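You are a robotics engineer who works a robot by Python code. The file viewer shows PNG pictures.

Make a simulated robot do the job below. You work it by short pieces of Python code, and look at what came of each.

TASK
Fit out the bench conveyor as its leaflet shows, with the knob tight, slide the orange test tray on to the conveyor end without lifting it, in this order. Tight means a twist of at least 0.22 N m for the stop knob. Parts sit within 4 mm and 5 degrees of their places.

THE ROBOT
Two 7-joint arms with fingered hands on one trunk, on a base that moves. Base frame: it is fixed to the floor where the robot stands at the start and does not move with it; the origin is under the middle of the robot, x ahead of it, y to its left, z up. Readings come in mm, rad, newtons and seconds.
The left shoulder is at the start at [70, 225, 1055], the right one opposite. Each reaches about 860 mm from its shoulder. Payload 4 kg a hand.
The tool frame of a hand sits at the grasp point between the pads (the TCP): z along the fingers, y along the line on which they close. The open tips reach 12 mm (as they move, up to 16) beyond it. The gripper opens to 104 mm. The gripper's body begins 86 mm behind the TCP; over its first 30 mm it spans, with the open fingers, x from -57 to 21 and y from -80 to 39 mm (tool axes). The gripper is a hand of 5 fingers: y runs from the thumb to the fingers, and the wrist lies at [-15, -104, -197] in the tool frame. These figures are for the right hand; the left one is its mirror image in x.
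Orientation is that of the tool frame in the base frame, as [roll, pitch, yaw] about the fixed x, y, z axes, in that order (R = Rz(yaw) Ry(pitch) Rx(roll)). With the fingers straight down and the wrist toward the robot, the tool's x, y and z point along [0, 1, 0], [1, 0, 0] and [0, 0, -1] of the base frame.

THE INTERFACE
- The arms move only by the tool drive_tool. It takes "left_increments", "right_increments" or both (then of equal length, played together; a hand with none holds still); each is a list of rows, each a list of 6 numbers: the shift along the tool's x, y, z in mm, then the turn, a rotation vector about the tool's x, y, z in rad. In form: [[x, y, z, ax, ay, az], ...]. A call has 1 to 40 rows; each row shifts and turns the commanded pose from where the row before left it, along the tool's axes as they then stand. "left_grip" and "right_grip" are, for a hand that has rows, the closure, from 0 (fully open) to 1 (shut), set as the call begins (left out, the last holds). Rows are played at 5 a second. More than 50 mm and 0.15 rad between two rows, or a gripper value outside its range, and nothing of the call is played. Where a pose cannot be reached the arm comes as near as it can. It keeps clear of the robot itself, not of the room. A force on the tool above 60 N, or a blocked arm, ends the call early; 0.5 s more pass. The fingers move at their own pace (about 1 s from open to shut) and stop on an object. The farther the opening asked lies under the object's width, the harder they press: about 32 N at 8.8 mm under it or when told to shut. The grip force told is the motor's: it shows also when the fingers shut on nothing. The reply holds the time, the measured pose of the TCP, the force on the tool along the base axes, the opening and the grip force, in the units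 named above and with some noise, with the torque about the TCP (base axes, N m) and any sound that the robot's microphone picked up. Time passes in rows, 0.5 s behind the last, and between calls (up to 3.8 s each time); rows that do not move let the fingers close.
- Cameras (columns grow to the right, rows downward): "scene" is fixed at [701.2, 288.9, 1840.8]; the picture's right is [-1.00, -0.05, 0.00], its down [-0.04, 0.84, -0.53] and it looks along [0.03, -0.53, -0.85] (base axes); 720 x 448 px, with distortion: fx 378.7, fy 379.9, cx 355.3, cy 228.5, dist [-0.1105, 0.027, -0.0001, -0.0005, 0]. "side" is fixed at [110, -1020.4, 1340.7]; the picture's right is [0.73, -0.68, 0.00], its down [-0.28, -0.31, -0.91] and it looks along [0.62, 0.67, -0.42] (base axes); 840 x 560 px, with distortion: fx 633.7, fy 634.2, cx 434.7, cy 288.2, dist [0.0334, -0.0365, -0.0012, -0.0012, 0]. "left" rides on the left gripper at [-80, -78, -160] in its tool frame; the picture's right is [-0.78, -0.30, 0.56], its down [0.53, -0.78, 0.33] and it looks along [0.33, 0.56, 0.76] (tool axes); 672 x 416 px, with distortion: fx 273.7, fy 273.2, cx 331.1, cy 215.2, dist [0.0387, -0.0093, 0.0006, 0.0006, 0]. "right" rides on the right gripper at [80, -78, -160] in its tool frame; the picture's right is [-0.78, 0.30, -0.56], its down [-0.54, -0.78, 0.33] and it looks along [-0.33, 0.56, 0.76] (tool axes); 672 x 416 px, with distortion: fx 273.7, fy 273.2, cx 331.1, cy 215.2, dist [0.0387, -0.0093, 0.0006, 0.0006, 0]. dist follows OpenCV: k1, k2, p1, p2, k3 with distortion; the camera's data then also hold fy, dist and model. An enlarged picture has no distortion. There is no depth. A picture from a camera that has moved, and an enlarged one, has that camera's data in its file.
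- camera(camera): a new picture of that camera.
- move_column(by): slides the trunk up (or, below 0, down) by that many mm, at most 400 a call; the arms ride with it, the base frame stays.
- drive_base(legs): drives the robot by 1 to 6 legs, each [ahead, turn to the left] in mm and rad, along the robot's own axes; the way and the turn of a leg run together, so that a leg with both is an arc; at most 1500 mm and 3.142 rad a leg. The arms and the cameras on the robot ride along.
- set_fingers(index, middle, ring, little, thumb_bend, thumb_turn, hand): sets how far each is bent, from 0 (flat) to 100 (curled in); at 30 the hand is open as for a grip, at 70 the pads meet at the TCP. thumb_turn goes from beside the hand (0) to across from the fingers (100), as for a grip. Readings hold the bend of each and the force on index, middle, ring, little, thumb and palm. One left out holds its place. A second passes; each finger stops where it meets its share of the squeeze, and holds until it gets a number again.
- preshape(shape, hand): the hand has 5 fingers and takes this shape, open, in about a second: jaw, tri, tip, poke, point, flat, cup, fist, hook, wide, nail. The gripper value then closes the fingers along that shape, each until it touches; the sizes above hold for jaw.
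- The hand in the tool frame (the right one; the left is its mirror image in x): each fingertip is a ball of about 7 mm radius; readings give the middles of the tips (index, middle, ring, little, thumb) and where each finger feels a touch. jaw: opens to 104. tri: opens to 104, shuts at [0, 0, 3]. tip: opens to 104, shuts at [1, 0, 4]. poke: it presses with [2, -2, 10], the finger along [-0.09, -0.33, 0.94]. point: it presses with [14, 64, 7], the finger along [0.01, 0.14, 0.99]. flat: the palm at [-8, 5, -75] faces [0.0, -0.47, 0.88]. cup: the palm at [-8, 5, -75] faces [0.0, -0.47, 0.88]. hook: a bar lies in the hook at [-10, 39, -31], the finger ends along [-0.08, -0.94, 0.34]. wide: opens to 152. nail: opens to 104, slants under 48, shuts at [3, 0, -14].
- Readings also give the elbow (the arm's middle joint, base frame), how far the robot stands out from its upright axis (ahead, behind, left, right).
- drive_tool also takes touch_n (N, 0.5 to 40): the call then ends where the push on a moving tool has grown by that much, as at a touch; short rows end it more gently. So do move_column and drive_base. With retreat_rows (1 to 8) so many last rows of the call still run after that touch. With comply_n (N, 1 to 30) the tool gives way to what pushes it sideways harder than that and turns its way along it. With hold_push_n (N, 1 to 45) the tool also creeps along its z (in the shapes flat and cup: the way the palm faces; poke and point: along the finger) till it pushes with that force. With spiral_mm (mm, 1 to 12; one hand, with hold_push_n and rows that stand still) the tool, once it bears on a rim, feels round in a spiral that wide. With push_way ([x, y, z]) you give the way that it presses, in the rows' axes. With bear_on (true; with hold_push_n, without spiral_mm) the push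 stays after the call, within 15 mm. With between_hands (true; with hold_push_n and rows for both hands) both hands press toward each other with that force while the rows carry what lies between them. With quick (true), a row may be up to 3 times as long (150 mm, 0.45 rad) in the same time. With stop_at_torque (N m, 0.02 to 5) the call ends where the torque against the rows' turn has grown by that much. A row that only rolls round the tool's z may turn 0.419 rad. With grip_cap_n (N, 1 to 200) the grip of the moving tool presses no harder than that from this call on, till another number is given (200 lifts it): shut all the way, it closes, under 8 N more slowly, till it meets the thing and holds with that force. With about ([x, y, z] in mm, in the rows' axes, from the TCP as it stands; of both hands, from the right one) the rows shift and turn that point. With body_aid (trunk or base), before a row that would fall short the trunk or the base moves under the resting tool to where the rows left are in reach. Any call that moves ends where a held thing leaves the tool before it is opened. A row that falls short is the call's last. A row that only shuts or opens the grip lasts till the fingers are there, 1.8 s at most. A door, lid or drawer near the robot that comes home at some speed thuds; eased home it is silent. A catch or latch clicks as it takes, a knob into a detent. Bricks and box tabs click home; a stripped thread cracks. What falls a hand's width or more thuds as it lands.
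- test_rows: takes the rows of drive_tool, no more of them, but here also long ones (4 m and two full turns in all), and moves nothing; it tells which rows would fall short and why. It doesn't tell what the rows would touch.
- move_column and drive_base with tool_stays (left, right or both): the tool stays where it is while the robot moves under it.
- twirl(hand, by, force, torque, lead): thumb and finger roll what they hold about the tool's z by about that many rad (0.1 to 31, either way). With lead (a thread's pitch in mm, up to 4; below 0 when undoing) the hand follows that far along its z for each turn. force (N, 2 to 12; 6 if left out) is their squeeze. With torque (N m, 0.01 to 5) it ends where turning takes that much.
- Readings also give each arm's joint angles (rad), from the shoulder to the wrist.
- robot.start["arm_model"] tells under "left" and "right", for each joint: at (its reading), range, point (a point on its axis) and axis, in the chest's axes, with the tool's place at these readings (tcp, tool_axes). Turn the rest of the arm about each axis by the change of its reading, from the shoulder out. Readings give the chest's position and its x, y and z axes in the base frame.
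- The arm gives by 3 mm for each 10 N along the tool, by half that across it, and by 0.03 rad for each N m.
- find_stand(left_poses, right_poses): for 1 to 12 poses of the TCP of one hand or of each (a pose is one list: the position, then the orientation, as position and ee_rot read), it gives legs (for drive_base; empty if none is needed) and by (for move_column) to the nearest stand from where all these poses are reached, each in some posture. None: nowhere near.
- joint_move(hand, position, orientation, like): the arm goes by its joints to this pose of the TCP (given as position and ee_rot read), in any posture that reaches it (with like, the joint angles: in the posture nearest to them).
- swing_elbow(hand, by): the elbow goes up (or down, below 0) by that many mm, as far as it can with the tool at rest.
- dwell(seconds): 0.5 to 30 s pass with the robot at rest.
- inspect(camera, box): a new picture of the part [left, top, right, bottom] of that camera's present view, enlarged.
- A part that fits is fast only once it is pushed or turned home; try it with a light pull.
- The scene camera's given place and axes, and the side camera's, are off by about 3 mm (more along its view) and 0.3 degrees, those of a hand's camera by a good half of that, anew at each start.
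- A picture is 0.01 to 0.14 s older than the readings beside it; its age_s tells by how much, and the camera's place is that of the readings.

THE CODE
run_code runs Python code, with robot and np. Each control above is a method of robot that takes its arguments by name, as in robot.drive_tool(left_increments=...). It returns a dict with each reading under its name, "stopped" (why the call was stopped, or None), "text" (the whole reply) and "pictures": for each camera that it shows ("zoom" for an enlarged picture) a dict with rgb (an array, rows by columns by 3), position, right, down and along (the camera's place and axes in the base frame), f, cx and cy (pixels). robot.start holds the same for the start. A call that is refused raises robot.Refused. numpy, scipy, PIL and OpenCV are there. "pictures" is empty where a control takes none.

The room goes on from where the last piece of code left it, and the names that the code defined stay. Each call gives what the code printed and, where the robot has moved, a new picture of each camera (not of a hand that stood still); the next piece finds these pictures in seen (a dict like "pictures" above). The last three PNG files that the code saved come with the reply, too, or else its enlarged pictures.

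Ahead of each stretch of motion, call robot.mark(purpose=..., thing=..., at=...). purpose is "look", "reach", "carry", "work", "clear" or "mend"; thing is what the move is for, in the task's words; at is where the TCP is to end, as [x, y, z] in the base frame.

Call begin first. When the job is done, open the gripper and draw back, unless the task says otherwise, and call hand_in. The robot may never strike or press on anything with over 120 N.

Request:
begin()

```text
The code runs in /workdir/runs/start0.
time: 0.0
left_position: [546.5, 188.5, 1046.6]
left_ee_rot: [3.141, -0.001, 1.572]
left_force: [-0.5, -0.2, 0.0]
left_moment: [0.0, 0.01, -0.03]
left_width: 103.8
left_grasp_force: 0.1
left_shape: jaw
left_bend: [30.0, 30.0, 30.0, 30.0, 30.0, 97.0]
left_finger forces: [0.1, 0.0, 0.0, 0.0, 0.0, 0.0]
left_fingertips: [[-5.6, 58.0, 4.1], [10.9, 58.5, 4.1], [28.1, 60.1, -0.4], [43.1, 56.6, -18.9], [0.3, -58.9, 2.0]]
left_joint angles: [1.4, 0.593, -0.688, 1.848, 0.976, -2.011, 0.817]
left_elbow: [347.3, 398.6, 1024.0]
right_position: [488.6, -156.8, 963.4]
right_ee_rot: [-3.142, -0.001, 1.57]
right_force: [0.2, 0.7, -0.2]
right_moment: [-0.01, 0.01, 0.01]
right_width: 103.6
right_grasp_force: 0.0
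right_shape: jaw
right_bend: [30.0, 30.0, 30.0, 30.0, 30.0, 97.0]
right_finger forces: [0.0, 0.1, 0.0, 0.0, 0.1, 0.0]
right_fingertips: [[6.0, 58.1, 3.1], [-11.4, 58.7, 3.8], [-28.3, 58.4, 0.0], [-43.2, 56.6, -18.7], [0.1, -59.3, 1.9]]
right_joint angles: [1.199, 0.634, -0.738, 2.166, 0.932, -2.011, 1.04]
right_elbow: [332.6, -408.0, 970.0]
trunk travel left (down, up): [-550.0, 390.0]
robot x, y, heading: [-0.7, 2.4, 0.0]
stands out: [622.0, 270.0, 478.0, 487.0]
chest position: [0.4, 1.6, 1053.9]
chest axes: [[1.0, 0.0, -0.0002], [0.0, 1.0, 0.0], [0.0002, 0.0, 1.0]]
at 0 s; pictures: scene, right, left, side
```

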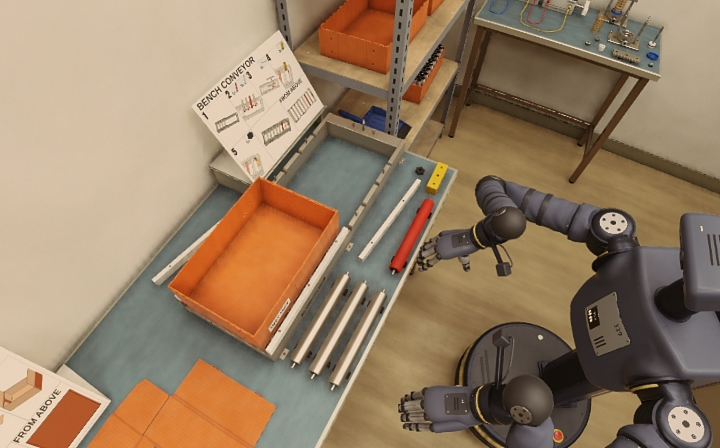

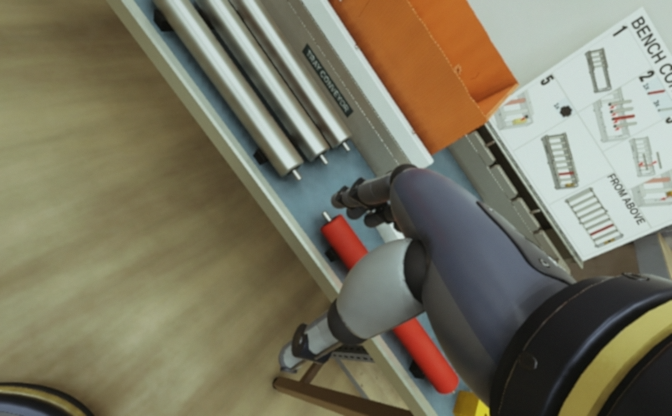

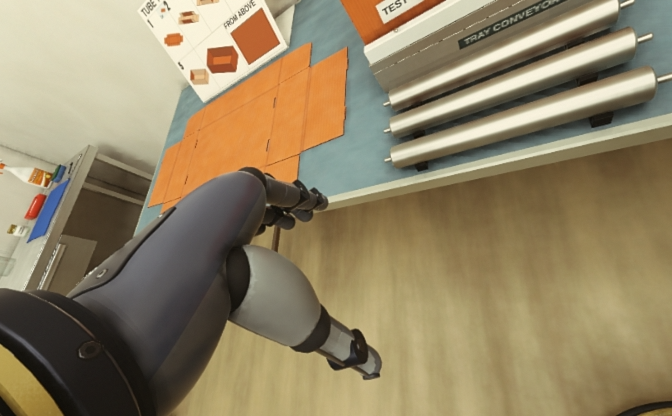

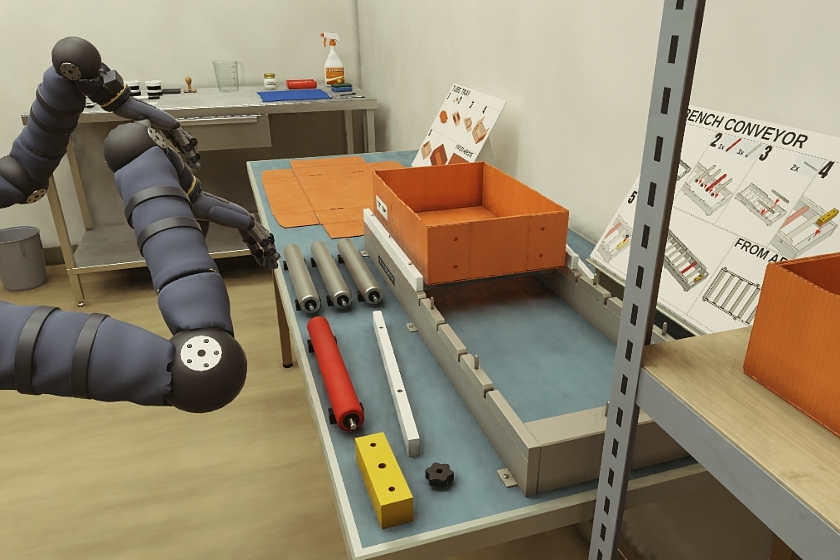

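```python
from PIL import Image
import cv2
def save(p,name):
    Image.fromarray(np.asarray(p['rgb']).astype(np.uint8)).save(name)
print(robot.start.keys())
print({k:v for k,v in robot.start['pictures']['scene'].items() if k!='rgb'})
r=robot.inspect(camera='scene',box=[185,20,335,190]); save(r['pictures']['zoom'],'a.png')
print({k:v for k,v in r['pictures']['zoom'].items() if k!='rgb'}, r['pictures']['zoom']['rgb'].shape)
r=robot.inspect(camera='side',box=[580,90,840,340]); save(r['pictures']['zoom'],'b.png')
r=robot.inspect(camera='right',box=[480,0,672,270]); save(r['pictures']['zoom'],'c.png')
```

```text
dict_keys(['stopped', 'text', 'time', 'left_position', 'left_ee_rot', 'left_force', 'left_moment', 'left_width', 'left_grasp_force', 'left_shape', 'left_bend', 'left_finger forces', 'left_fingertips', 'left_joint angles', 'left_elbow', 'right_position', 'right_ee_rot', 'right_force', 'right_moment', 'right_width', 'right_grasp_force', 'right_shape', 'right_bend', 'right_finger forces', 'right_fingertips', 'right_joint angles', 'right_elbow', 'trunk travel left (down, up)', 'robot x, y, heading', 'stands out', 'chest position', 'chest axes', 'pictures', 'arm_model'])
{'position': array([ 701.2,  288.9, 1840.8]), 'right': array([-0.9986, -0.0531,  0.    ]), 'down': array([-0.0449,  0.8448, -0.5332]), 'along': array([ 0.0283, -0.5324, -0.846 ]), 'f': 378.7, 'cx': 355.3, 'cy': 228.5, 'fy': 379.9, 'dist': array([-1.105e-01,  2.700e-02, -1.000e-04, -5.000e-04,  0.000e+00]), 'model': 'radial', 'age_s': 0.031}
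{'position': array([ 701.2,  288.9, 1840.8]), 'right': array([-0.9986, -0.0531,  0.    ]), 'down': array([-0.0449,  0.8448, -0.5332]), 'along': array([ 0.0283, -0.5324, -0.846 ]), 'f': 941.9, 'cx': 608.7, 'cy': 545.6, 'age_s': 0.031} (450, 720, 3)
at 0 s; pictures: a.png, b.png, c.png
```

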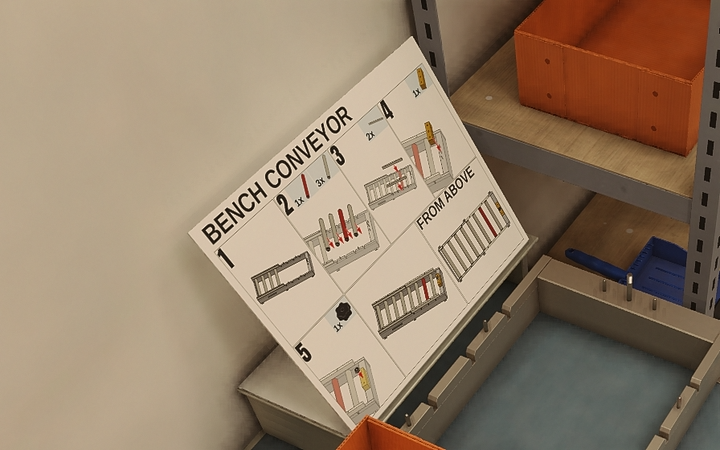

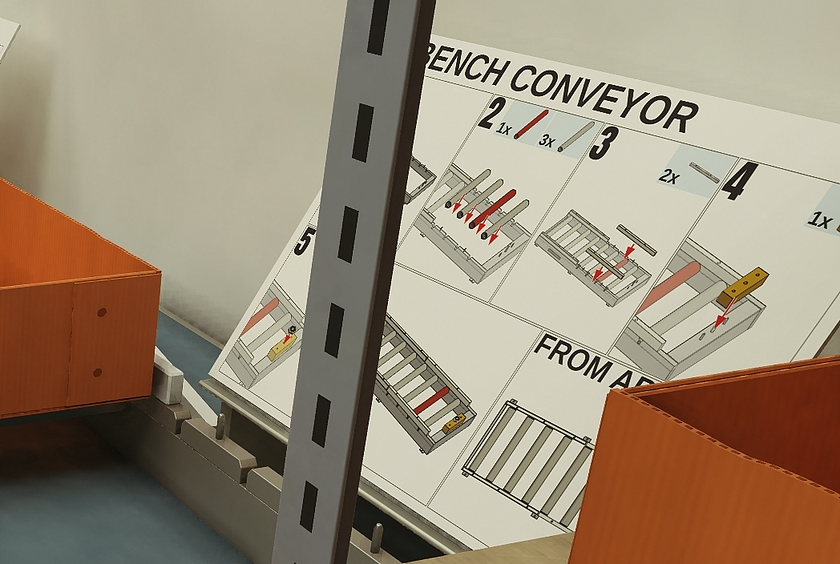

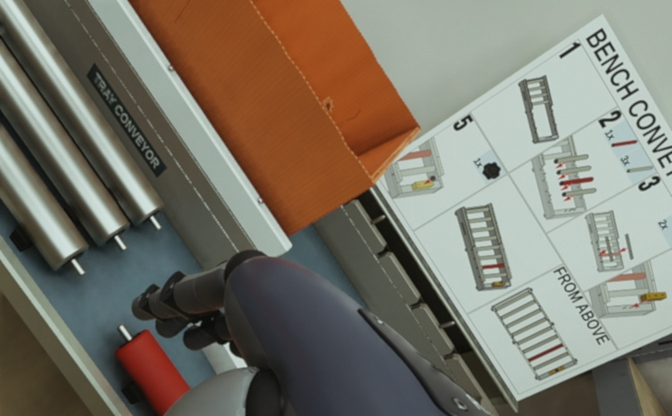

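```python
r=robot.inspect(camera='scene',box=[205,60,305,125]); save(r['pictures']['zoom'],'a.png')
r=robot.inspect(camera='scene',box=[225,85,335,175]); save(r['pictures']['zoom'],'b.png')
r=robot.inspect(camera='side',box=[665,120,805,230]); save(r['pictures']['zoom'],'c.png')
```

```text
at 0 s; pictures: a.png, b.png, c.png
```

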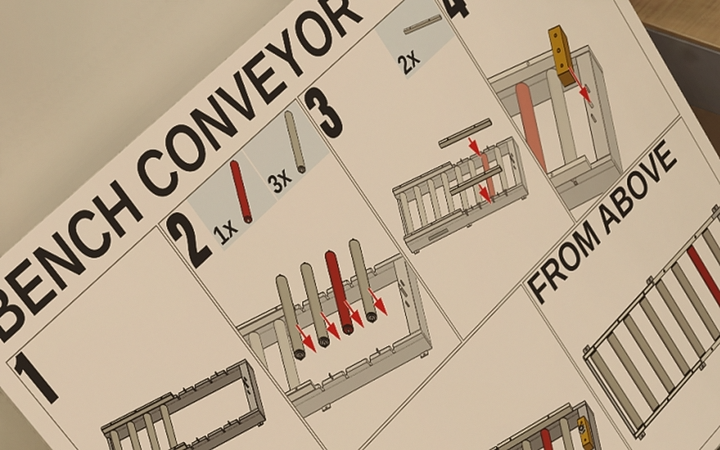

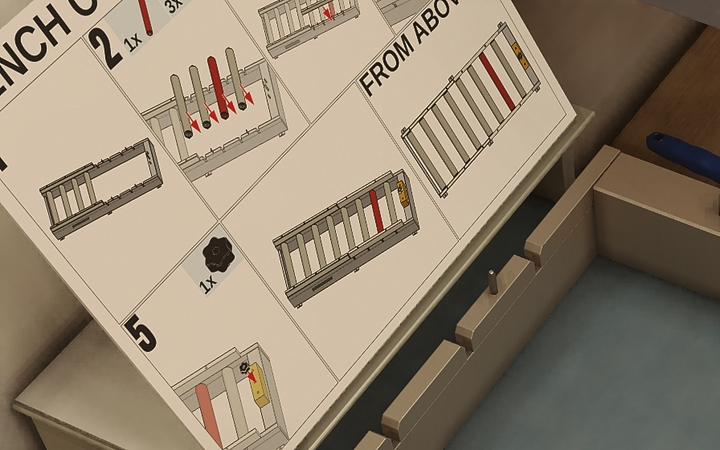

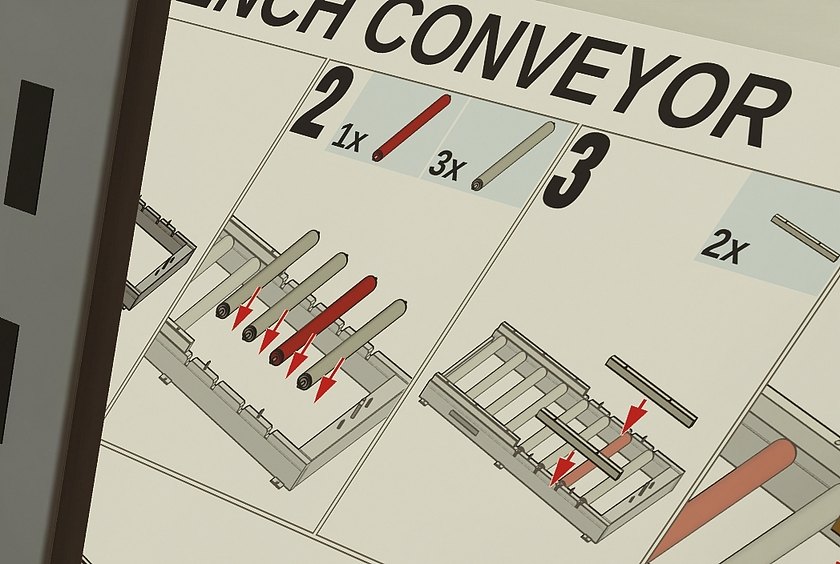

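```python
Z={}
def zoom(cam,box,name,key=None):
    r=robot.inspect(camera=cam,box=box); p=r['pictures']['zoom']; save(p,name)
    Z[key or name]=p
    return p
zoom('scene',[270,100,470,240],'a.png','s1')
zoom('scene',[260,220,420,400],'b.png','s2')
zoom('side',[270,290,600,550],'c.png','d1')
```

```text
at 0 s; pictures: a.png, b.png, c.png
```

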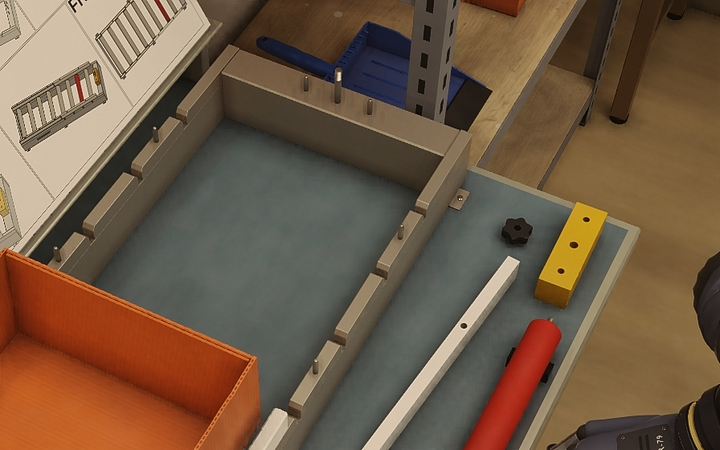

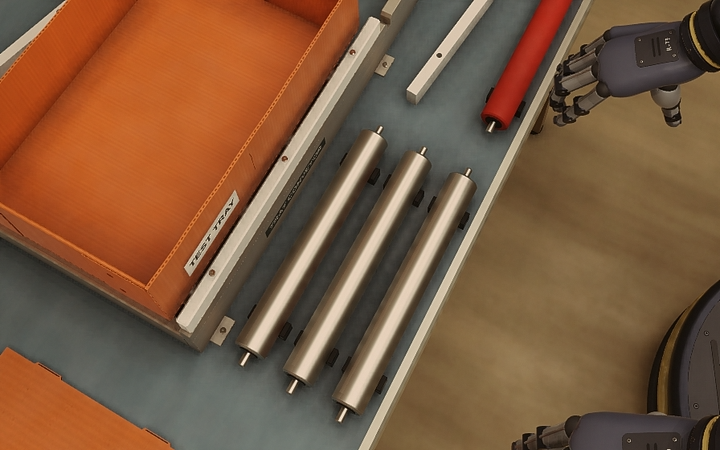

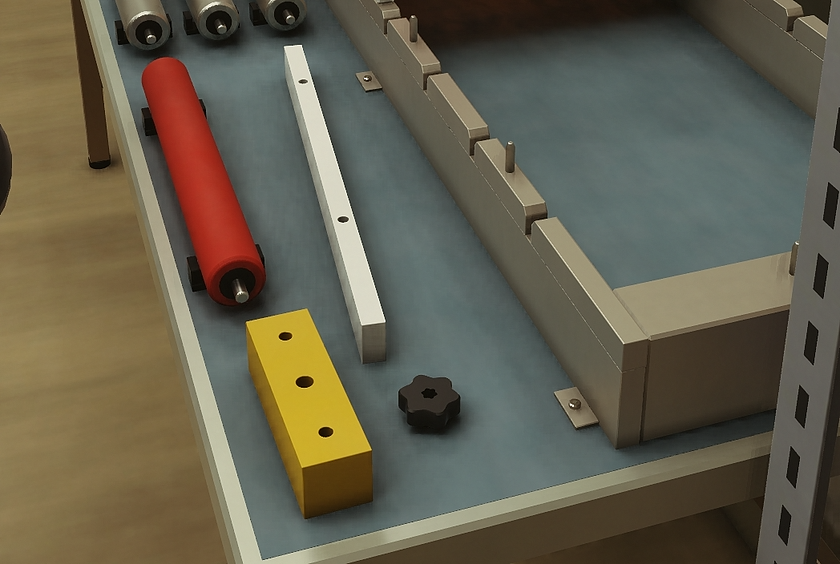

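```python
zoom('scene',[130,170,290,330],'a.png','s3')
zoom('side',[340,140,620,330],'b.png','d2')
zoom('side',[530,220,700,360],'c.png','d3')
print(robot.start['arm_model'])
```

```text
{'left': {'at': [1.39993, 0.59359, -0.68801, 1.84813, 0.97616, -2.0101, 0.81594], 'range': [[-1.15192, 2.96706], [-0.40143, 2.56563], [-2.56563, 2.56563], [0.03491, 2.51327], [-2.86234, 2.86234], [-2.00713, 2.00713], [-3.00197, 3.00197]], 'point': [[69.8, 155.0, 0.1], [69.8, 225.0, 0.1], [150.7, 280.4, -13.9], [349.0, 399.1, -32.4], [391.1, 341.5, 39.5], [441.5, 202.5, 189.7], [474.6, 202.5, 145.8]], 'axis': [[0.0, -1.0, 0.0], [0.1698, 0.0, 0.9855], [-0.8169, -0.5594, 0.1408], [0.318, -0.6404, -0.6991], [-0.2392, 0.6594, -0.7128], [-0.5817, -0.6851, -0.4385], [-0.6019, -0.0001, 0.7986]], 'slides': [False, False, False, False, False, False, False], 'tcp': [546.0, 187.6, -7.5], 'tool_axes': [[0.0001, 1.0, 0.0002], [1.0, -0.0001, 0.0001], [0.0001, 0.0002, -1.0]]}, 'right': {'at': [1.19939, 0.63321, -0.73897, 2.16526, 0.93113, -2.0101, 1.04057], 'range': [[-1.15192, 2.96706], [-0.40143, 2.56563], [-2.56563, 2.56563], [0.03491, 2.51327], [-2.86234, 2.86234], [-2.00713, 2.00713], [-3.00197, 3.00197]], 'point': [[69.8, -155.0, 0.1], [69.8, -225.0, 0.1], [144.2, -283.6, -28.9], [330.5, -409.4, -85.5], [360.9, -335.6, -23.3], [383.9, -171.0, 106.3], [417.0, -171.0, 62.3]], 'axis': [[0.0, -1.0, 0.0], [-0.3627, 0.0, -0.9319], [0.7513, -0.5917, -0.2924], [-0.1633, -0.5959, 0.7863], [0.109, 0.7812, 0.6147], [0.6892, -0.505, 0.5196], [0.6019, 0.0, -0.7985]], 'slides': [False, False, False, False, False, False, False], 'tcp': [488.4, -156.0, -91.0], 'tool_axes': [[-0.0007, 1.0, -0.0005], [1.0, 0.0007, 0.0002], [0.0002, -0.0005, -1.0]]}}
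at 0 s; pictures: a.png, b.png, c.png
```

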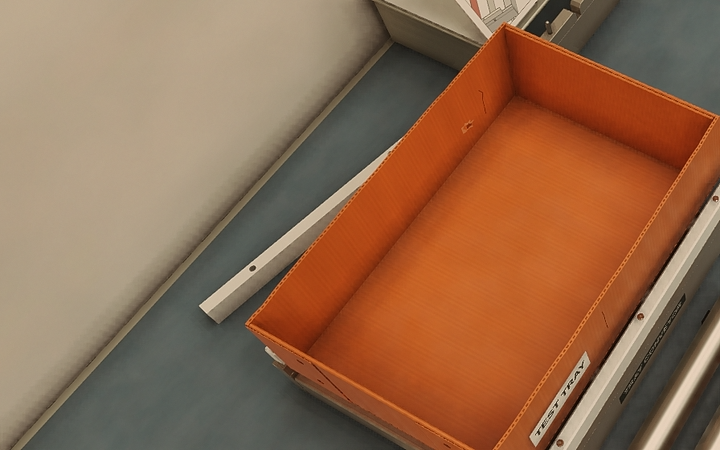

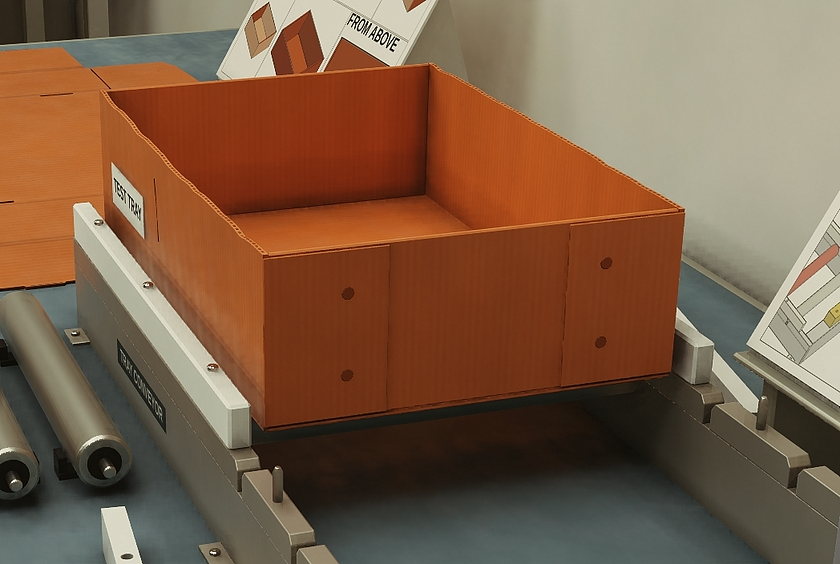

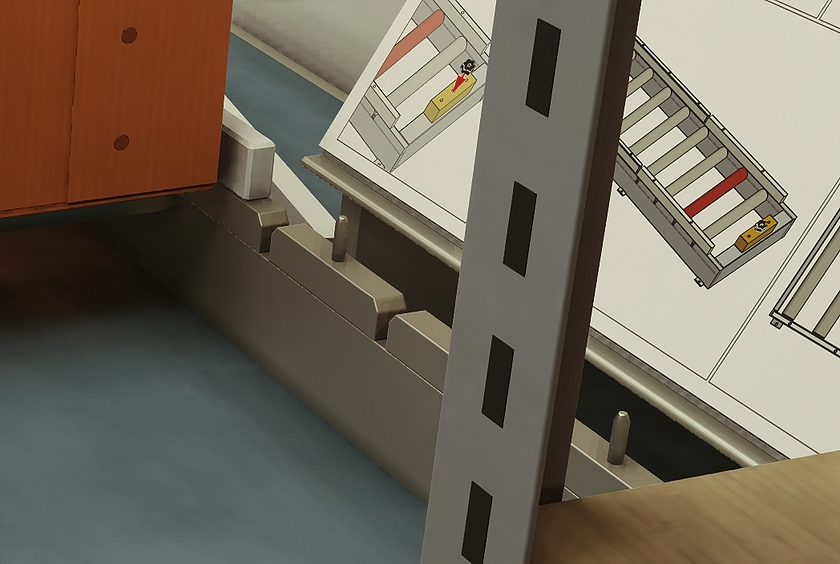

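```python
from scipy.spatial.transform import Rotation as Rot
from PIL import ImageDraw
def ray(p,u,v):
    fx=p['f']; fy=p.get('fy',fx)
    if 'dist' in p and p['dist'] is not None:
        K=np.array([[fx,0,p['cx']],[0,fy,p['cy']],[0,0,1.]])
        x,y=cv2.undistortPoints(np.array([[[u,v]]],float),K,np.array(p['dist'],float))[0,0]
    else:
        x,y=(u-p['cx'])/fx,(v-p['cy'])/fy
    d=x*np.array(p['right'])+y*np.array(p['down'])+np.array(p['along'])
    return np.array(p['position'],float), d/np.linalg.norm(d)
def atz(p,u,v,z):
    o,d=ray(p,u,v); return o+d*(z-o[2])/d[2]
def tri(*obs):
    A=np.zeros((3,3));b=np.zeros(3);rs=[ray(*o) for o in obs]
    for o,d in rs:
        M=np.eye(3)-np.outer(d,d);A+=M;b+=M@o
    X=np.linalg.solve(A,b)
    return X,[round(float(np.linalg.norm(np.cross(X-o,d))),1) for o,d in rs]
def proj(p,X):
    X=np.atleast_2d(np.array(X,float))-np.array(p['position'])
    x=X@np.array(p['right']);y=X@np.array(p['down']);z=X@np.array(p['along'])
    x=x/z;y=y/z
    if 'dist' in p and p['dist'] is not None:
        k1,k2,p1,p2,k3=p['dist'];r2=x*x+y*y;f=1+k1*r2+k2*r2*r2+k3*r2**3
        x,y=x*f+2*p1*x*y+p2*(r2+2*x*x),y*f+p1*(r2+2*y*y)+2*p2*x*y
    return np.c_[x*p['f']+p['cx'],y*p.get('fy',p['f'])+p['cy']].squeeze()
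np.set_printoptions(precision=1,suppress=True,linewidth=160)
zoom('scene',[335,115,455,190],'a.png','s4')
zoom('scene',[320,175,440,250],'b.png','s5')
zoom('side',[395,290,535,410],'c.png','d4')
for k in Z: print(k,Z[k]['f'],Z[k]['rgb'].shape)
```

```text
s1 1193.9 (450, 720, 3)
s2 923.1 (450, 720, 3)
d1 1380.8 (564, 840, 3)
s3 1022.1 (450, 720, 3)
d2 1887.1 (564, 840, 3)
d3 2558.2 (564, 840, 3)
s4 2222.4 (450, 720, 3)
s5 2258.2 (450, 720, 3)
d4 2983.7 (564, 840, 3)
at 0 s; pictures: a.png, b.png, c.png
```

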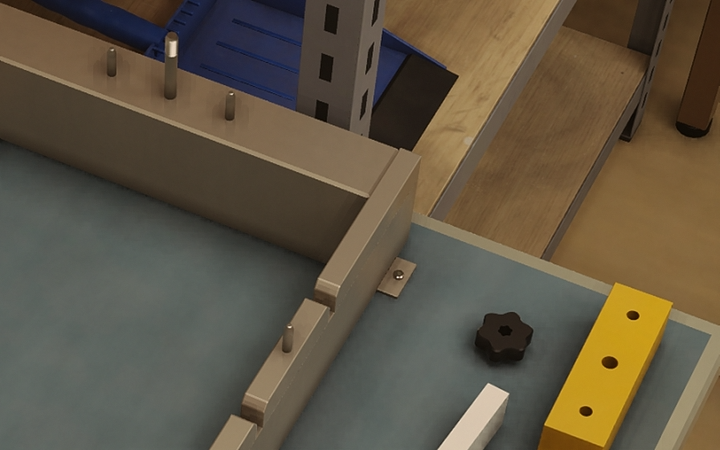

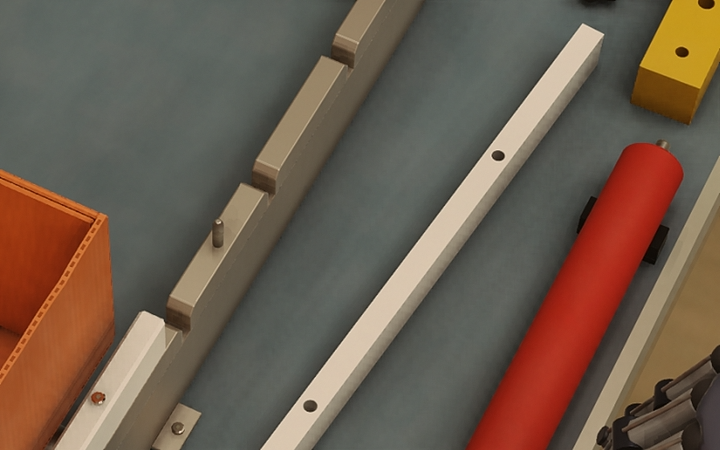

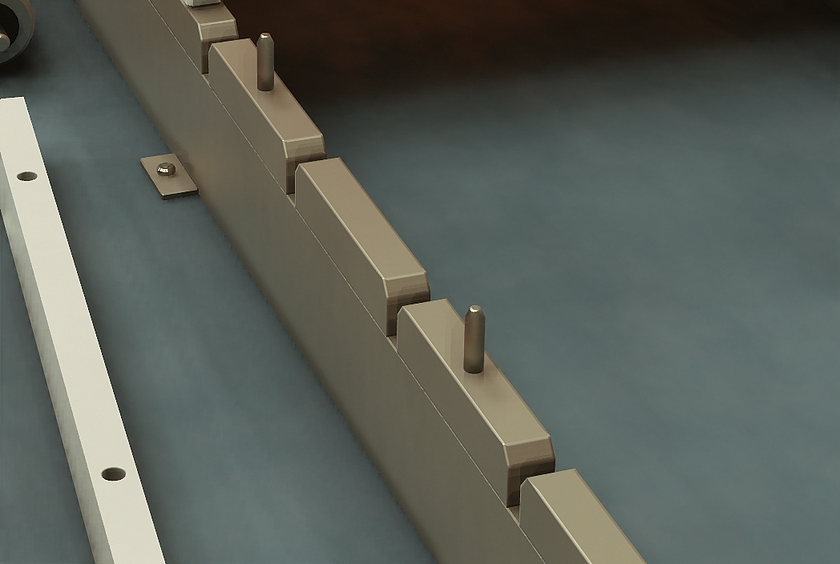

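```python
pts={
'pinN1_top':[('s5',218,221),('d4',265,35)],
'pinN1_base':[('s5',218,245),('d4',265.5,88)],
'pinN2_top':[('s4',290,326),('d4',475,308)],
'pinN2_base':[('s4',288,349),('d4',474,370)],
'railA_h1':[('s5',310,406),('d4',27,176)],
'railA_h2':[('s5',498,155.5),('d4',113.5,474)],
'foot1':[('s5',177.5,428),('d4',166,167)],
'foot2':[('s4',398,274),('d1',575,404)],
'y1':[('s4',586,411),('d1',285,336)],
'y2':[('s4',610,362),('d1',304.5,381.5)],
'y3':[('s4',633,315),('d1',325.5,432)],
'knob':[('s4',505,330),('d1',429,393)],
'pinF1_top':[('s1',57,248),('d3',343,217)],
'pinF2_top':[('s1',155,128),('d3',622,413)],
'pinF1_base':[('s1',58,261),('d3',339,260)],
'pinF2_base':[('s1',156,141),('d3',616,462)],
'spinN_top':[('s4',231,93),('d1',796,244)],
'trayNE':[('s1',257,357),('d2',263,256)],
'trayFE':[('s1',6,250),('d2',684,210)],
'trayFS':[('s3',246,325),('d2',430,64)],
'trayNS':[('s2',146,288),('d2',100,91)],
}
P={}
for k,v in pts.items():
    X,e=tri(*[(Z[a],u,w) for a,u,w in v]);P[k]=X;print(k,X,e)
```

```text
pinN1_top [ 728.4 -353.7  909. ] [4.4, 4.4]
pinN1_base [ 728.5 -353.2  888.6] [4.1, 4.1]
pinN2_top [ 649.5 -526.1  909.2] [3.8, 3.8]
pinN2_base [ 649.2 -526.8  889.2] [3.9, 3.9]
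railA_h1 [ 677.6 -285.7  846.6] [4.5, 4.5]
railA_h2 [ 580.2 -448.7  846.9] [4.3, 4.3]
foot1 [ 745.1 -281.6  824.3] [4.5, 4.5]
foot2 [ 579.4 -645.6  824.3] [4.2, 4.2]
y1 [ 477.2 -521.7  853. ] [4.1, 4.1]
y2 [ 461.5 -558.6  853.2] [4.0, 4.0]
y3 [ 445.7 -595.2  853. ] [4.0, 4.0]
knob [ 517.8 -594.6  835.6] [4.2, 4.2]
pinF1_top [ 996.5 -476.2  910.2] [3.8, 3.8]
pinF2_top [ 918.6 -648.4  910.3] [3.9, 3.9]
pinF1_base [ 998.8 -475.8  889.5] [4.3, 4.3]
pinF2_base [ 919.7 -649.   890.1] [4.1, 4.1]
spinN_top [ 686.7 -704.5  909.1] [4.4, 4.4]
trayNE [ 775.6 -290.7 1000.8] [4.4, 4.4]
trayFE [1013.7 -397.1 1000.6] [3.4, 3.4]
trayFS [1174.5  -43.2 1000.8] [5.4, 5.4]
trayNS [ 938.3   62.9 1000. ] [6.0, 6.0]
at 0 s; pictures: none, as the robot has not moved
```

```python
zoom('right',[250,110,400,250],'a.png','r1')
zoom('left',[360,40,520,190],'b.png','l1')
zoom('left',[540,0,672,130],'c.png','l2')
```

```text
at 0 s; pictures: a.png, b.png, c.png
```

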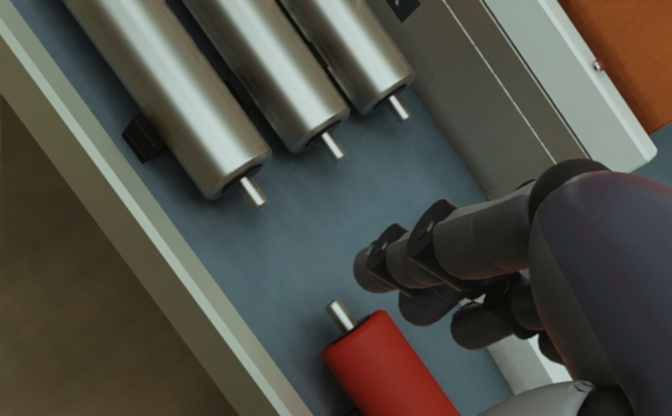

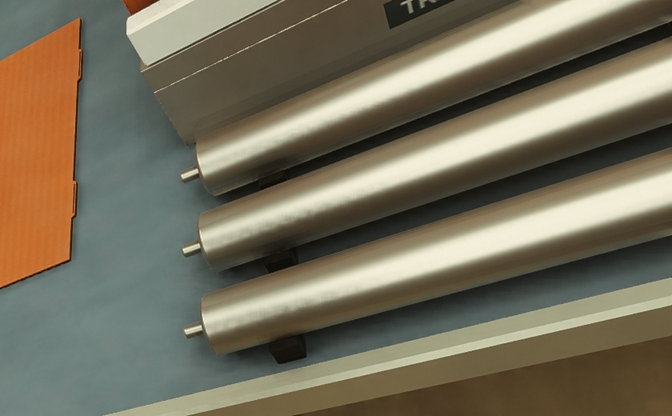

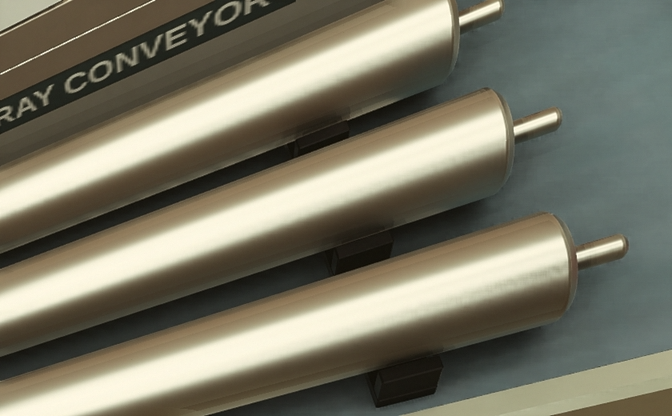

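```python
zoom('scene',[320,245,440,320],'a.png','s6')
zoom('scene',[255,325,375,400],'b.png','s7')
zoom('side',[260,235,400,335],'c.png','d5')
```

```text
at 0 s; pictures: a.png, b.png, c.png
```

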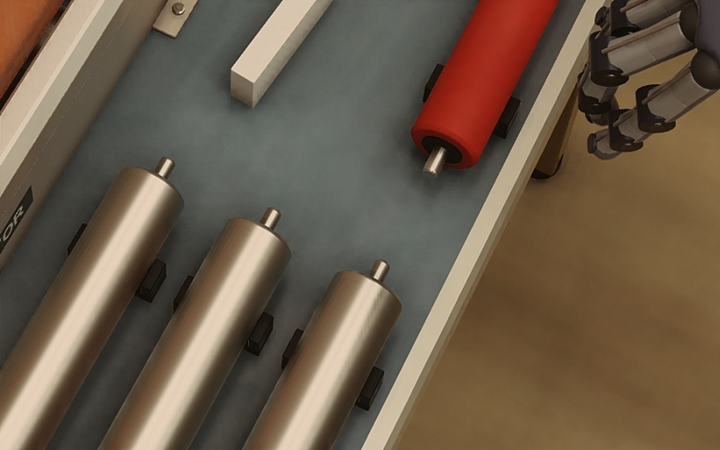

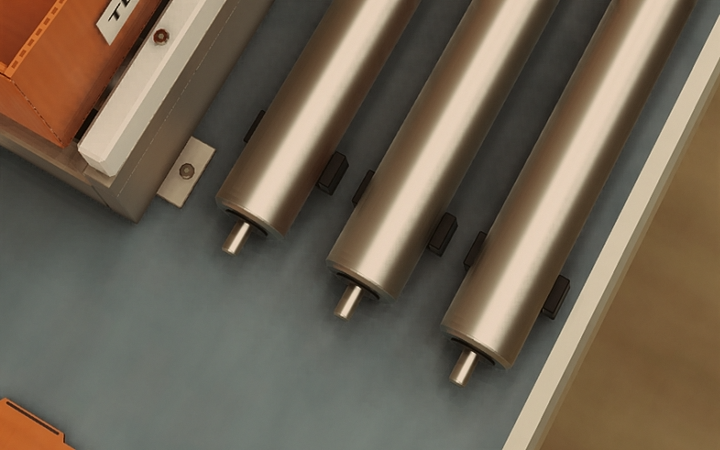

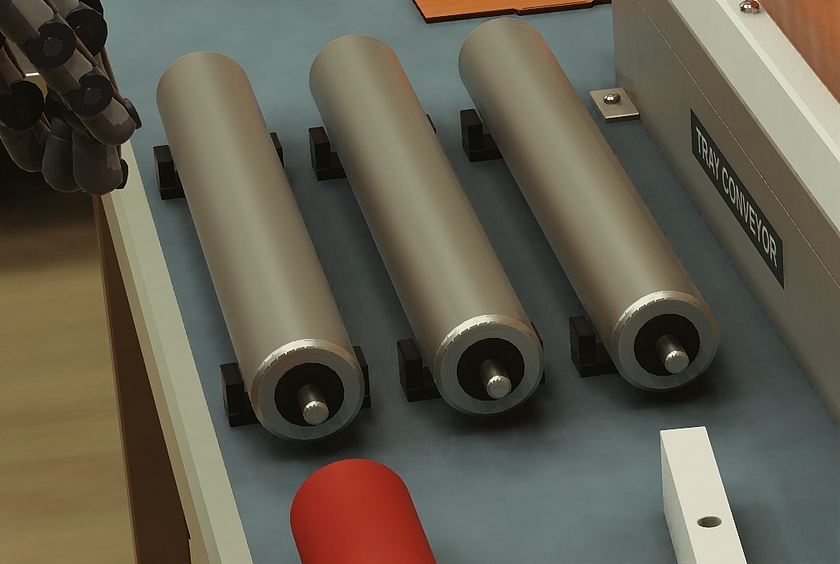

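```python
zoom('right',[470,0,672,280],'a.png','r2')
zoom('scene',[185,20,335,190],'b.png','s8')
zoom('side',[580,90,840,340],'c.png','d6')
```

```text
at 0 s; pictures: a.png, b.png, c.png
```

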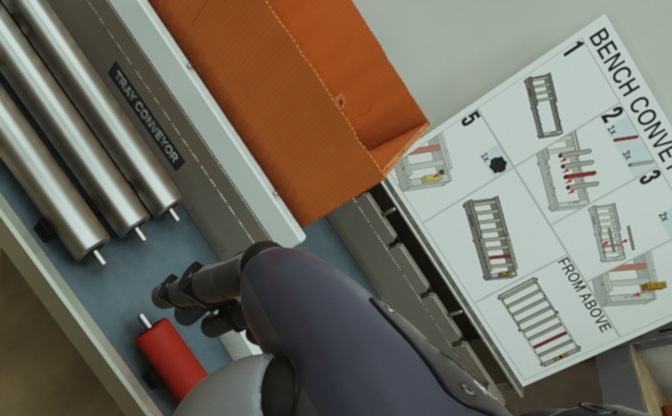

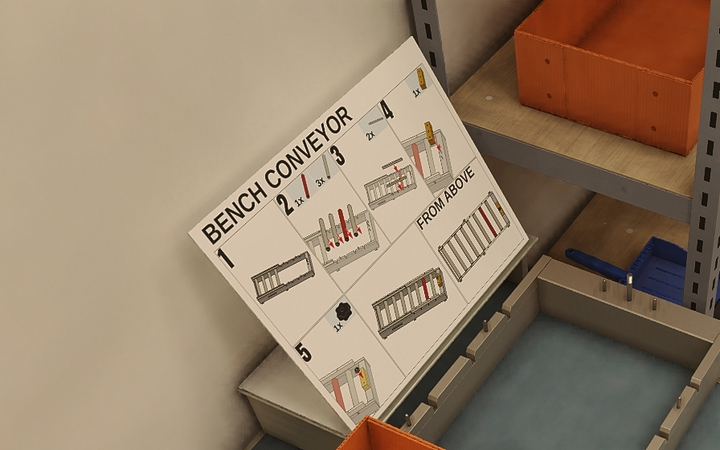

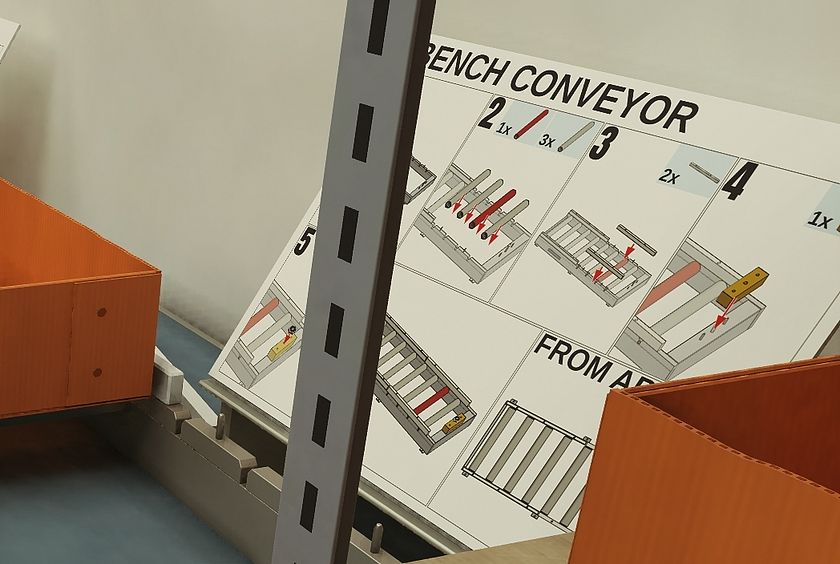

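```python
from scipy.optimize import least_squares
pts.update({
'R1e':[('s6',382.5,264),('d5',315.5,412),('r1',260,203),('l2',625,246)],
'R2e':[('s6',273.5,212),('d5',498.5,387),('r1',338.5,156),('l2',560,119)],
'R3e':[('s6',169,162),('d5',676,362),('r1',405,117),('l2',501,7)],
'R1s':[('s7',457,380),('l1',186,332)],
'R2s':[('s7',341,314),('l1',184,251)],
'R3s':[('s7',229,249),('l1',183,177)],
'Rrs':[('s6',430,171),('r1',333,304)],
'Rre':[('s5',663,143),('d1',242,297)],
'foot0':[('s7',187,171),('d5',612,99)],
'scr3':[('s5',97,398),('d2',213,367),('r1',597,66)],
'scr1':[('s7',161,37),('d2',99,222),('d5',750,6)],
'trayNE':[('s1',257,357),('d2',263,256),('r2',385,177)],
'trayFE':[('s1',6,250),('d2',684,210),('r2',430,124)],
'leafTL':[('s8',188,232),('r2',604,14)],
'leafBR':[('s8',529,238),('r2',524,386)],
'leafX1':[('s8',364,323),('d6',1,1)][:1]+[],
})
del pts['leafX1']
def camof(k): return {'s':'scene','d':'side','r':'right','l':'left'}[k[0]]
def corr(p,c):
    # c: 3 translation, 3 rotvec in camera axes
    A=np.array([p['right'],p['down'],p['along']],float).T
    U,_,Vt=np.linalg.svd(A);A=U@Vt
    A2=A@Rot.from_rotvec(c[3:]).as_matrix()
    q=dict(p);q['position']=np.array(p['position'])+A@c[:3];q['right'],q['down'],q['along']=A2.T
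    return q
cams=['scene','side','right','left']
CAL={c:np.zeros(6) for c in cams}
sig={'scene':(2.5,2.5,4,.004),'side':(2.5,2.5,4,.004),'right':(1.5,1.5,2.3,.003),'left':(1.5,1.5,2.3,.003)}
def BA(pts,extra=None,verbose=True):
    keys=list(pts)
    X0=np.array([tri(*[(Z[a],u,w) for a,u,w in pts[k]])[0] for k in keys])
    def res(x):
        C={c:x[6*i:6*i+6]*np.array([1,1,1,1e-3,1e-3,1e-3]) for i,c in enumerate(cams)}
        X=x[24:].reshape(-1,3);out=[]
        Q={k:corr(Z[k],C[camof(k)]) for k in {a for v in pts.values() for a,_,_ in v}}
        for k,Xk in zip(keys,X):
            for a,u,w in pts[k]:
                out+=list((proj(Q[a],Xk)-[u,w])/1.2)
        for c in cams:
            s=sig[c];out+=list(C[c][:3]/np.array(s[:3]))+list(C[c][3:]/s[3])
        if extra: out+=list(extra(dict(zip(keys,X)),C))
        return np.array(out)
    s=least_squares(res,np.r_[np.zeros(24),X0.ravel()],loss='soft_l1')
    C={c:s.x[6*i:6*i+6]*np.array([1,1,1,1e-3,1e-3,1e-3]) for i,c in enumerate(cams)}
    X=dict(zip(keys,s.x[24:].reshape(-1,3)))
    if verbose:
        for c in cams: print(c,C[c][:3],np.degrees(C[c][3:]).round(2).tolist())
        for k in keys: print(k,X[k],[round(float(np.linalg.norm(proj(corr(Z[a],C[camof(a)]),X[k])-[u,w])),1) for a,u,w in pts[k]])
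    return C,X
def extra(X,C):
    o=[]
    for g in (['pinN1_top','pinN2_top','pinF1_top','pinF2_top'],['R1e','R2e','R3e','R1s','R2s','R3s','Rrs','Rre'],['foot0','foot1','foot2'],['trayNE','trayFE','trayFS','trayNS'],['y1','y2','y3'],['railA_h1','railA_h2'],['scr1','scr3']):
        z=np.array([X[k][2] for k in g]);o+=list((z-z.mean())/0.4)
    return o
CAL,P=BA(pts,extra)
```

```text
scene [ 2.   0.3 -3.2] [-0.09, 0.27, -0.19]
side [ 0.6 -0.5 -0.4] [0.22, -0.03, 0.13]
right [-0.6 -0.4 -2.6] [0.06, 0.08, 0.08]
left [ 1.4 -0.9  2. ] [0.04, 0.06, -0.01]
pinN1_top [ 724.3 -352.3  912.8] [0.3, 0.3]
pinN1_base [ 724.6 -351.9  892.5] [0.8, 0.5]
pinN2_top [ 645.3 -525.1  912.8] [0.6, 0.3]
pinN2_base [ 645.  -525.6  892.8] [0.5, 0.2]
railA_h1 [ 673.7 -284.   851. ] [0.0, 0.0]
railA_h2 [ 576.2 -447.1  851. ] [0.0, 0.0]
foot1 [ 741.  -279.9  828.5] [0.3, 0.4]
foot2 [ 574.8 -644.1  828.3] [0.4, 0.4]
y1 [ 473.3 -520.2  857.2] [0.1, 0.1]
y2 [ 457.5 -557.   857.2] [0.3, 0.3]
y3 [ 441.7 -593.7  857.2] [0.1, 0.1]
knob [ 513.6 -593.1  839.6] [0.2, 0.2]
pinF1_top [ 992.2 -475.2  912.9] [1.0, 0.6]
pinF2_top [ 913.5 -647.2  912.8] [0.1, 0.0]
pinF1_base [ 993.9 -474.6  892.4] [0.1, 0.0]
pinF2_base [ 914.4 -647.6  892.6] [0.4, 0.1]
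spinN_top [ 681.8 -703.4  912.1] [1.5, 1.4]
trayNE [ 772.  -289.5 1004.2] [0.4, 0.2, 0.3]
trayFE [1009.2 -396.8 1004. ] [1.9, 0.7, 0.5]
trayFS [1170.3  -42.2 1004.2] [0.5, 0.4]
trayNS [ 934.5   64.4 1004.2] [1.8, 1.4]
R1e [ 634.3 -136.1  846.7] [0.1, 0.2, 0.3, 0.1]
R2e [ 686.7 -160.2  846.6] [1.0, 0.1, 0.5, 0.7]
R3e [ 739.4 -184.1  846.6] [0.6, 0.3, 0.4, 0.5]
R1s [761.2 140.9 846.7] [0.3, 0.6]
R2s [814.1 117.  846.7] [0.2, 0.3]
R3s [866.7  92.7 846.6] [0.3, 0.5]
Rrs [ 611.8 -186.2  846.7] [0.2, 0.1]
Rre [ 484.9 -463.9  846.7] [0.2, 0.2]
foot0 [894.   55.8 828.3] [0.1, 0.3]
scr3 [ 775.8 -241.7  921.1] [0.7, 3.3, 0.4]
scr1 [896.5  21.4 920.5] [0.9, 4.4, 143.4]
leafTL [1181.3 -492.3 1175.8] [0.3, 0.3]
leafBR [ 869.  -809.3  920. ] [0.3, 0.3]
at 0 s; pictures: none, as the robot has not moved
```

```python
pts['scr1']=pts['scr1'][:2]; pts['scr3']=[pts['scr3'][0],pts['scr3'][2]]
del pts['scr1']
def extra(X,C):
    o=[]
    for g in (['pinN1_top','pinN2_top','pinF1_top','pinF2_top'],['R1e','R2e','R3e','R1s','R2s','R3s','Rrs','Rre'],['foot0','foot1','foot2'],['trayNE','trayFE','trayFS','trayNS'],['y1','y2','y3'],['railA_h1','railA_h2']):
        z=np.array([X[k][2] for k in g]);o+=list((z-z.mean())/0.4)
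    return o
CAL,P=BA(pts,extra,False)
def Q(k): return corr(Z[k],CAL[camof(k)])
d=P['foot0']-P['foot2']; th=-np.arctan2(d[0],d[1]); print(np.degrees(th))
for a,b in [('pinN1_top','pinN2_top'),('pinF1_top','pinF2_top'),('R1s','R1e'),('R2s','R2e'),('R3s','R3e'),('Rrs','Rre'),('y1','y3'),('railA_h1','railA_h2')]:
    d=P[a]-P[b];print(a,round(np.degrees(-np.arctan2(d[0],d[1])),2),round(np.linalg.norm(d),1))
TH=np.radians(-24.55)
RC=Rot.from_euler('z',TH).as_matrix()
def toC(X): return np.array(X)@RC
def toB(X): return np.array(X,float)@RC.T
for k in P: print(k,toC(P[k]))
def m(k,u,v,z): return toC(atz(Q(k),u,v,z))
print('stop pins',m('s4',111.5,49,912.5),m('s4',231,93,912.5), m('s4',112,73,892.5),m('s4',170.5,94,892.5),m('s4',230,117,892.5))
print('railB',m('s3',252,268.5,851),m('s3',199,306,851),m('s3',208,314,851),m('s3',391,152,851))
print('railA',m('s6',231,69,851),m('s6',252,82,851),m('s5',583,23,851),m('s5',604,35,851))
print('yellow',m('s4',615,283,857.2),m('s4',673,302,857.2),m('s4',544,426,857.2),m('s4',606,449,857.2))
print('yel bottom',tri((Q('s5'),631,101),(Q('d1'),1,1))[0], m('d1',306,518,825),m('d1',303,467,857.2),m('d1',372,449,857.2),m('d1',373,500,825))
print('bench edge',m('s1',640,228,825),m('s7',530,450,825))
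```

```text
-24.516329200990892
pinN1_top -24.59 190.0
pinF1_top -24.57 189.1
R1s -24.59 304.9
R2s -24.65 305.2
R3s -24.68 304.8
Rrs -24.55 305.3
y1 -23.23 80.1
railA_h1 -30.88 190.1
pinN1_top [805.6 -19.5 912.4]
pinN1_base [805.7 -19.  892.1]
pinN2_top [ 805.5 -209.5  912.5]
pinN2_base [ 805.5 -210.1  892.5]
railA_h1 [731.1  21.6 850.5]
railA_h2 [ 710.2 -167.3  850.6]
foot1 [790.7  53.3 828. ]
foot2 [ 790.9 -347.   827.8]
y1 [ 647.  -276.4  856.8]
y2 [ 647.9 -316.5  856.9]
y3 [ 648.8 -356.5  856.8]
knob [ 714.  -326.1  839.2]
pinF1_top [1100.5  -19.9  912.6]
pinF2_top [1100.4 -209.1  912.5]
pinF1_base [1101.9  -18.7  892. ]
pinF2_base [1101.4 -209.2  892.3]
spinN_top [ 912.9 -356.5  911.8]
trayNE [ 822.9   57.4 1003.8]
trayFE [1083.3   58.4 1003.5]
trayFS [1082.6  448.1 1003.7]
trayNS [ 823.7  446.9 1003.8]
R1e [633.9 139.8 846.2]
R2e [691.6 139.6 846.1]
R3e [749.4 139.8 846.2]
R1s [634.1 444.7 846.3]
R2s [692.1 444.9 846.2]
R3s [750.1 444.6 846.2]
Rrs [634.2  84.9 846.2]
Rre [ 634.1 -220.5  846.2]
foot0 [790.4 422.4 827.7]
scr3 [806.9 102.2 920.4]
leafTL [1279.9   42.8 1175.4]
leafBR [1127.5 -375.6  919.3]
stop pins [ 993.5 -356.4  912.5] [ 913.5 -356.5  912.5] [ 993.7 -357.6  892.5] [ 954.  -358.2  892.5] [ 913.6 -357.5  892.5]
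railB [1226.5  375.9  851. ] [1245.1  435.1  851. ] [1230.2  437.5  851. ] [1189.5  188.1  851. ]
railA [744.7  82.7 851. ] [732.2  84.3 851. ] [ 705.  -274.7  851. ] [ 691.2 -272.2  851. ]
yellow [ 667.  -374.5  857.2] [ 631.5 -376.5  857.2] [ 663.9 -254.8  857.2] [ 627.  -255.8  857.2]
yel bottom [ 482.9 -337.3 1010.9] [ 632.3 -377.5  825. ] [ 632.2 -376.9  857.2] [ 667.4 -375.7  857.2] [ 667.1 -376.6  825. ]
bench edge [ 595.3 -402.3  825. ] [594.7 452.  825. ]
at 0 s; pictures: none, as the robot has not moved
```

```python
zoom('scene',[200,90,340,200],'a.png','s9')
zoom('scene',[330,0,500,150],'b.png','s10')
zoom('scene',[440,170,720,448],'c.png','s11')
```

```text
at 0 s; pictures: a.png, b.png, c.png
```

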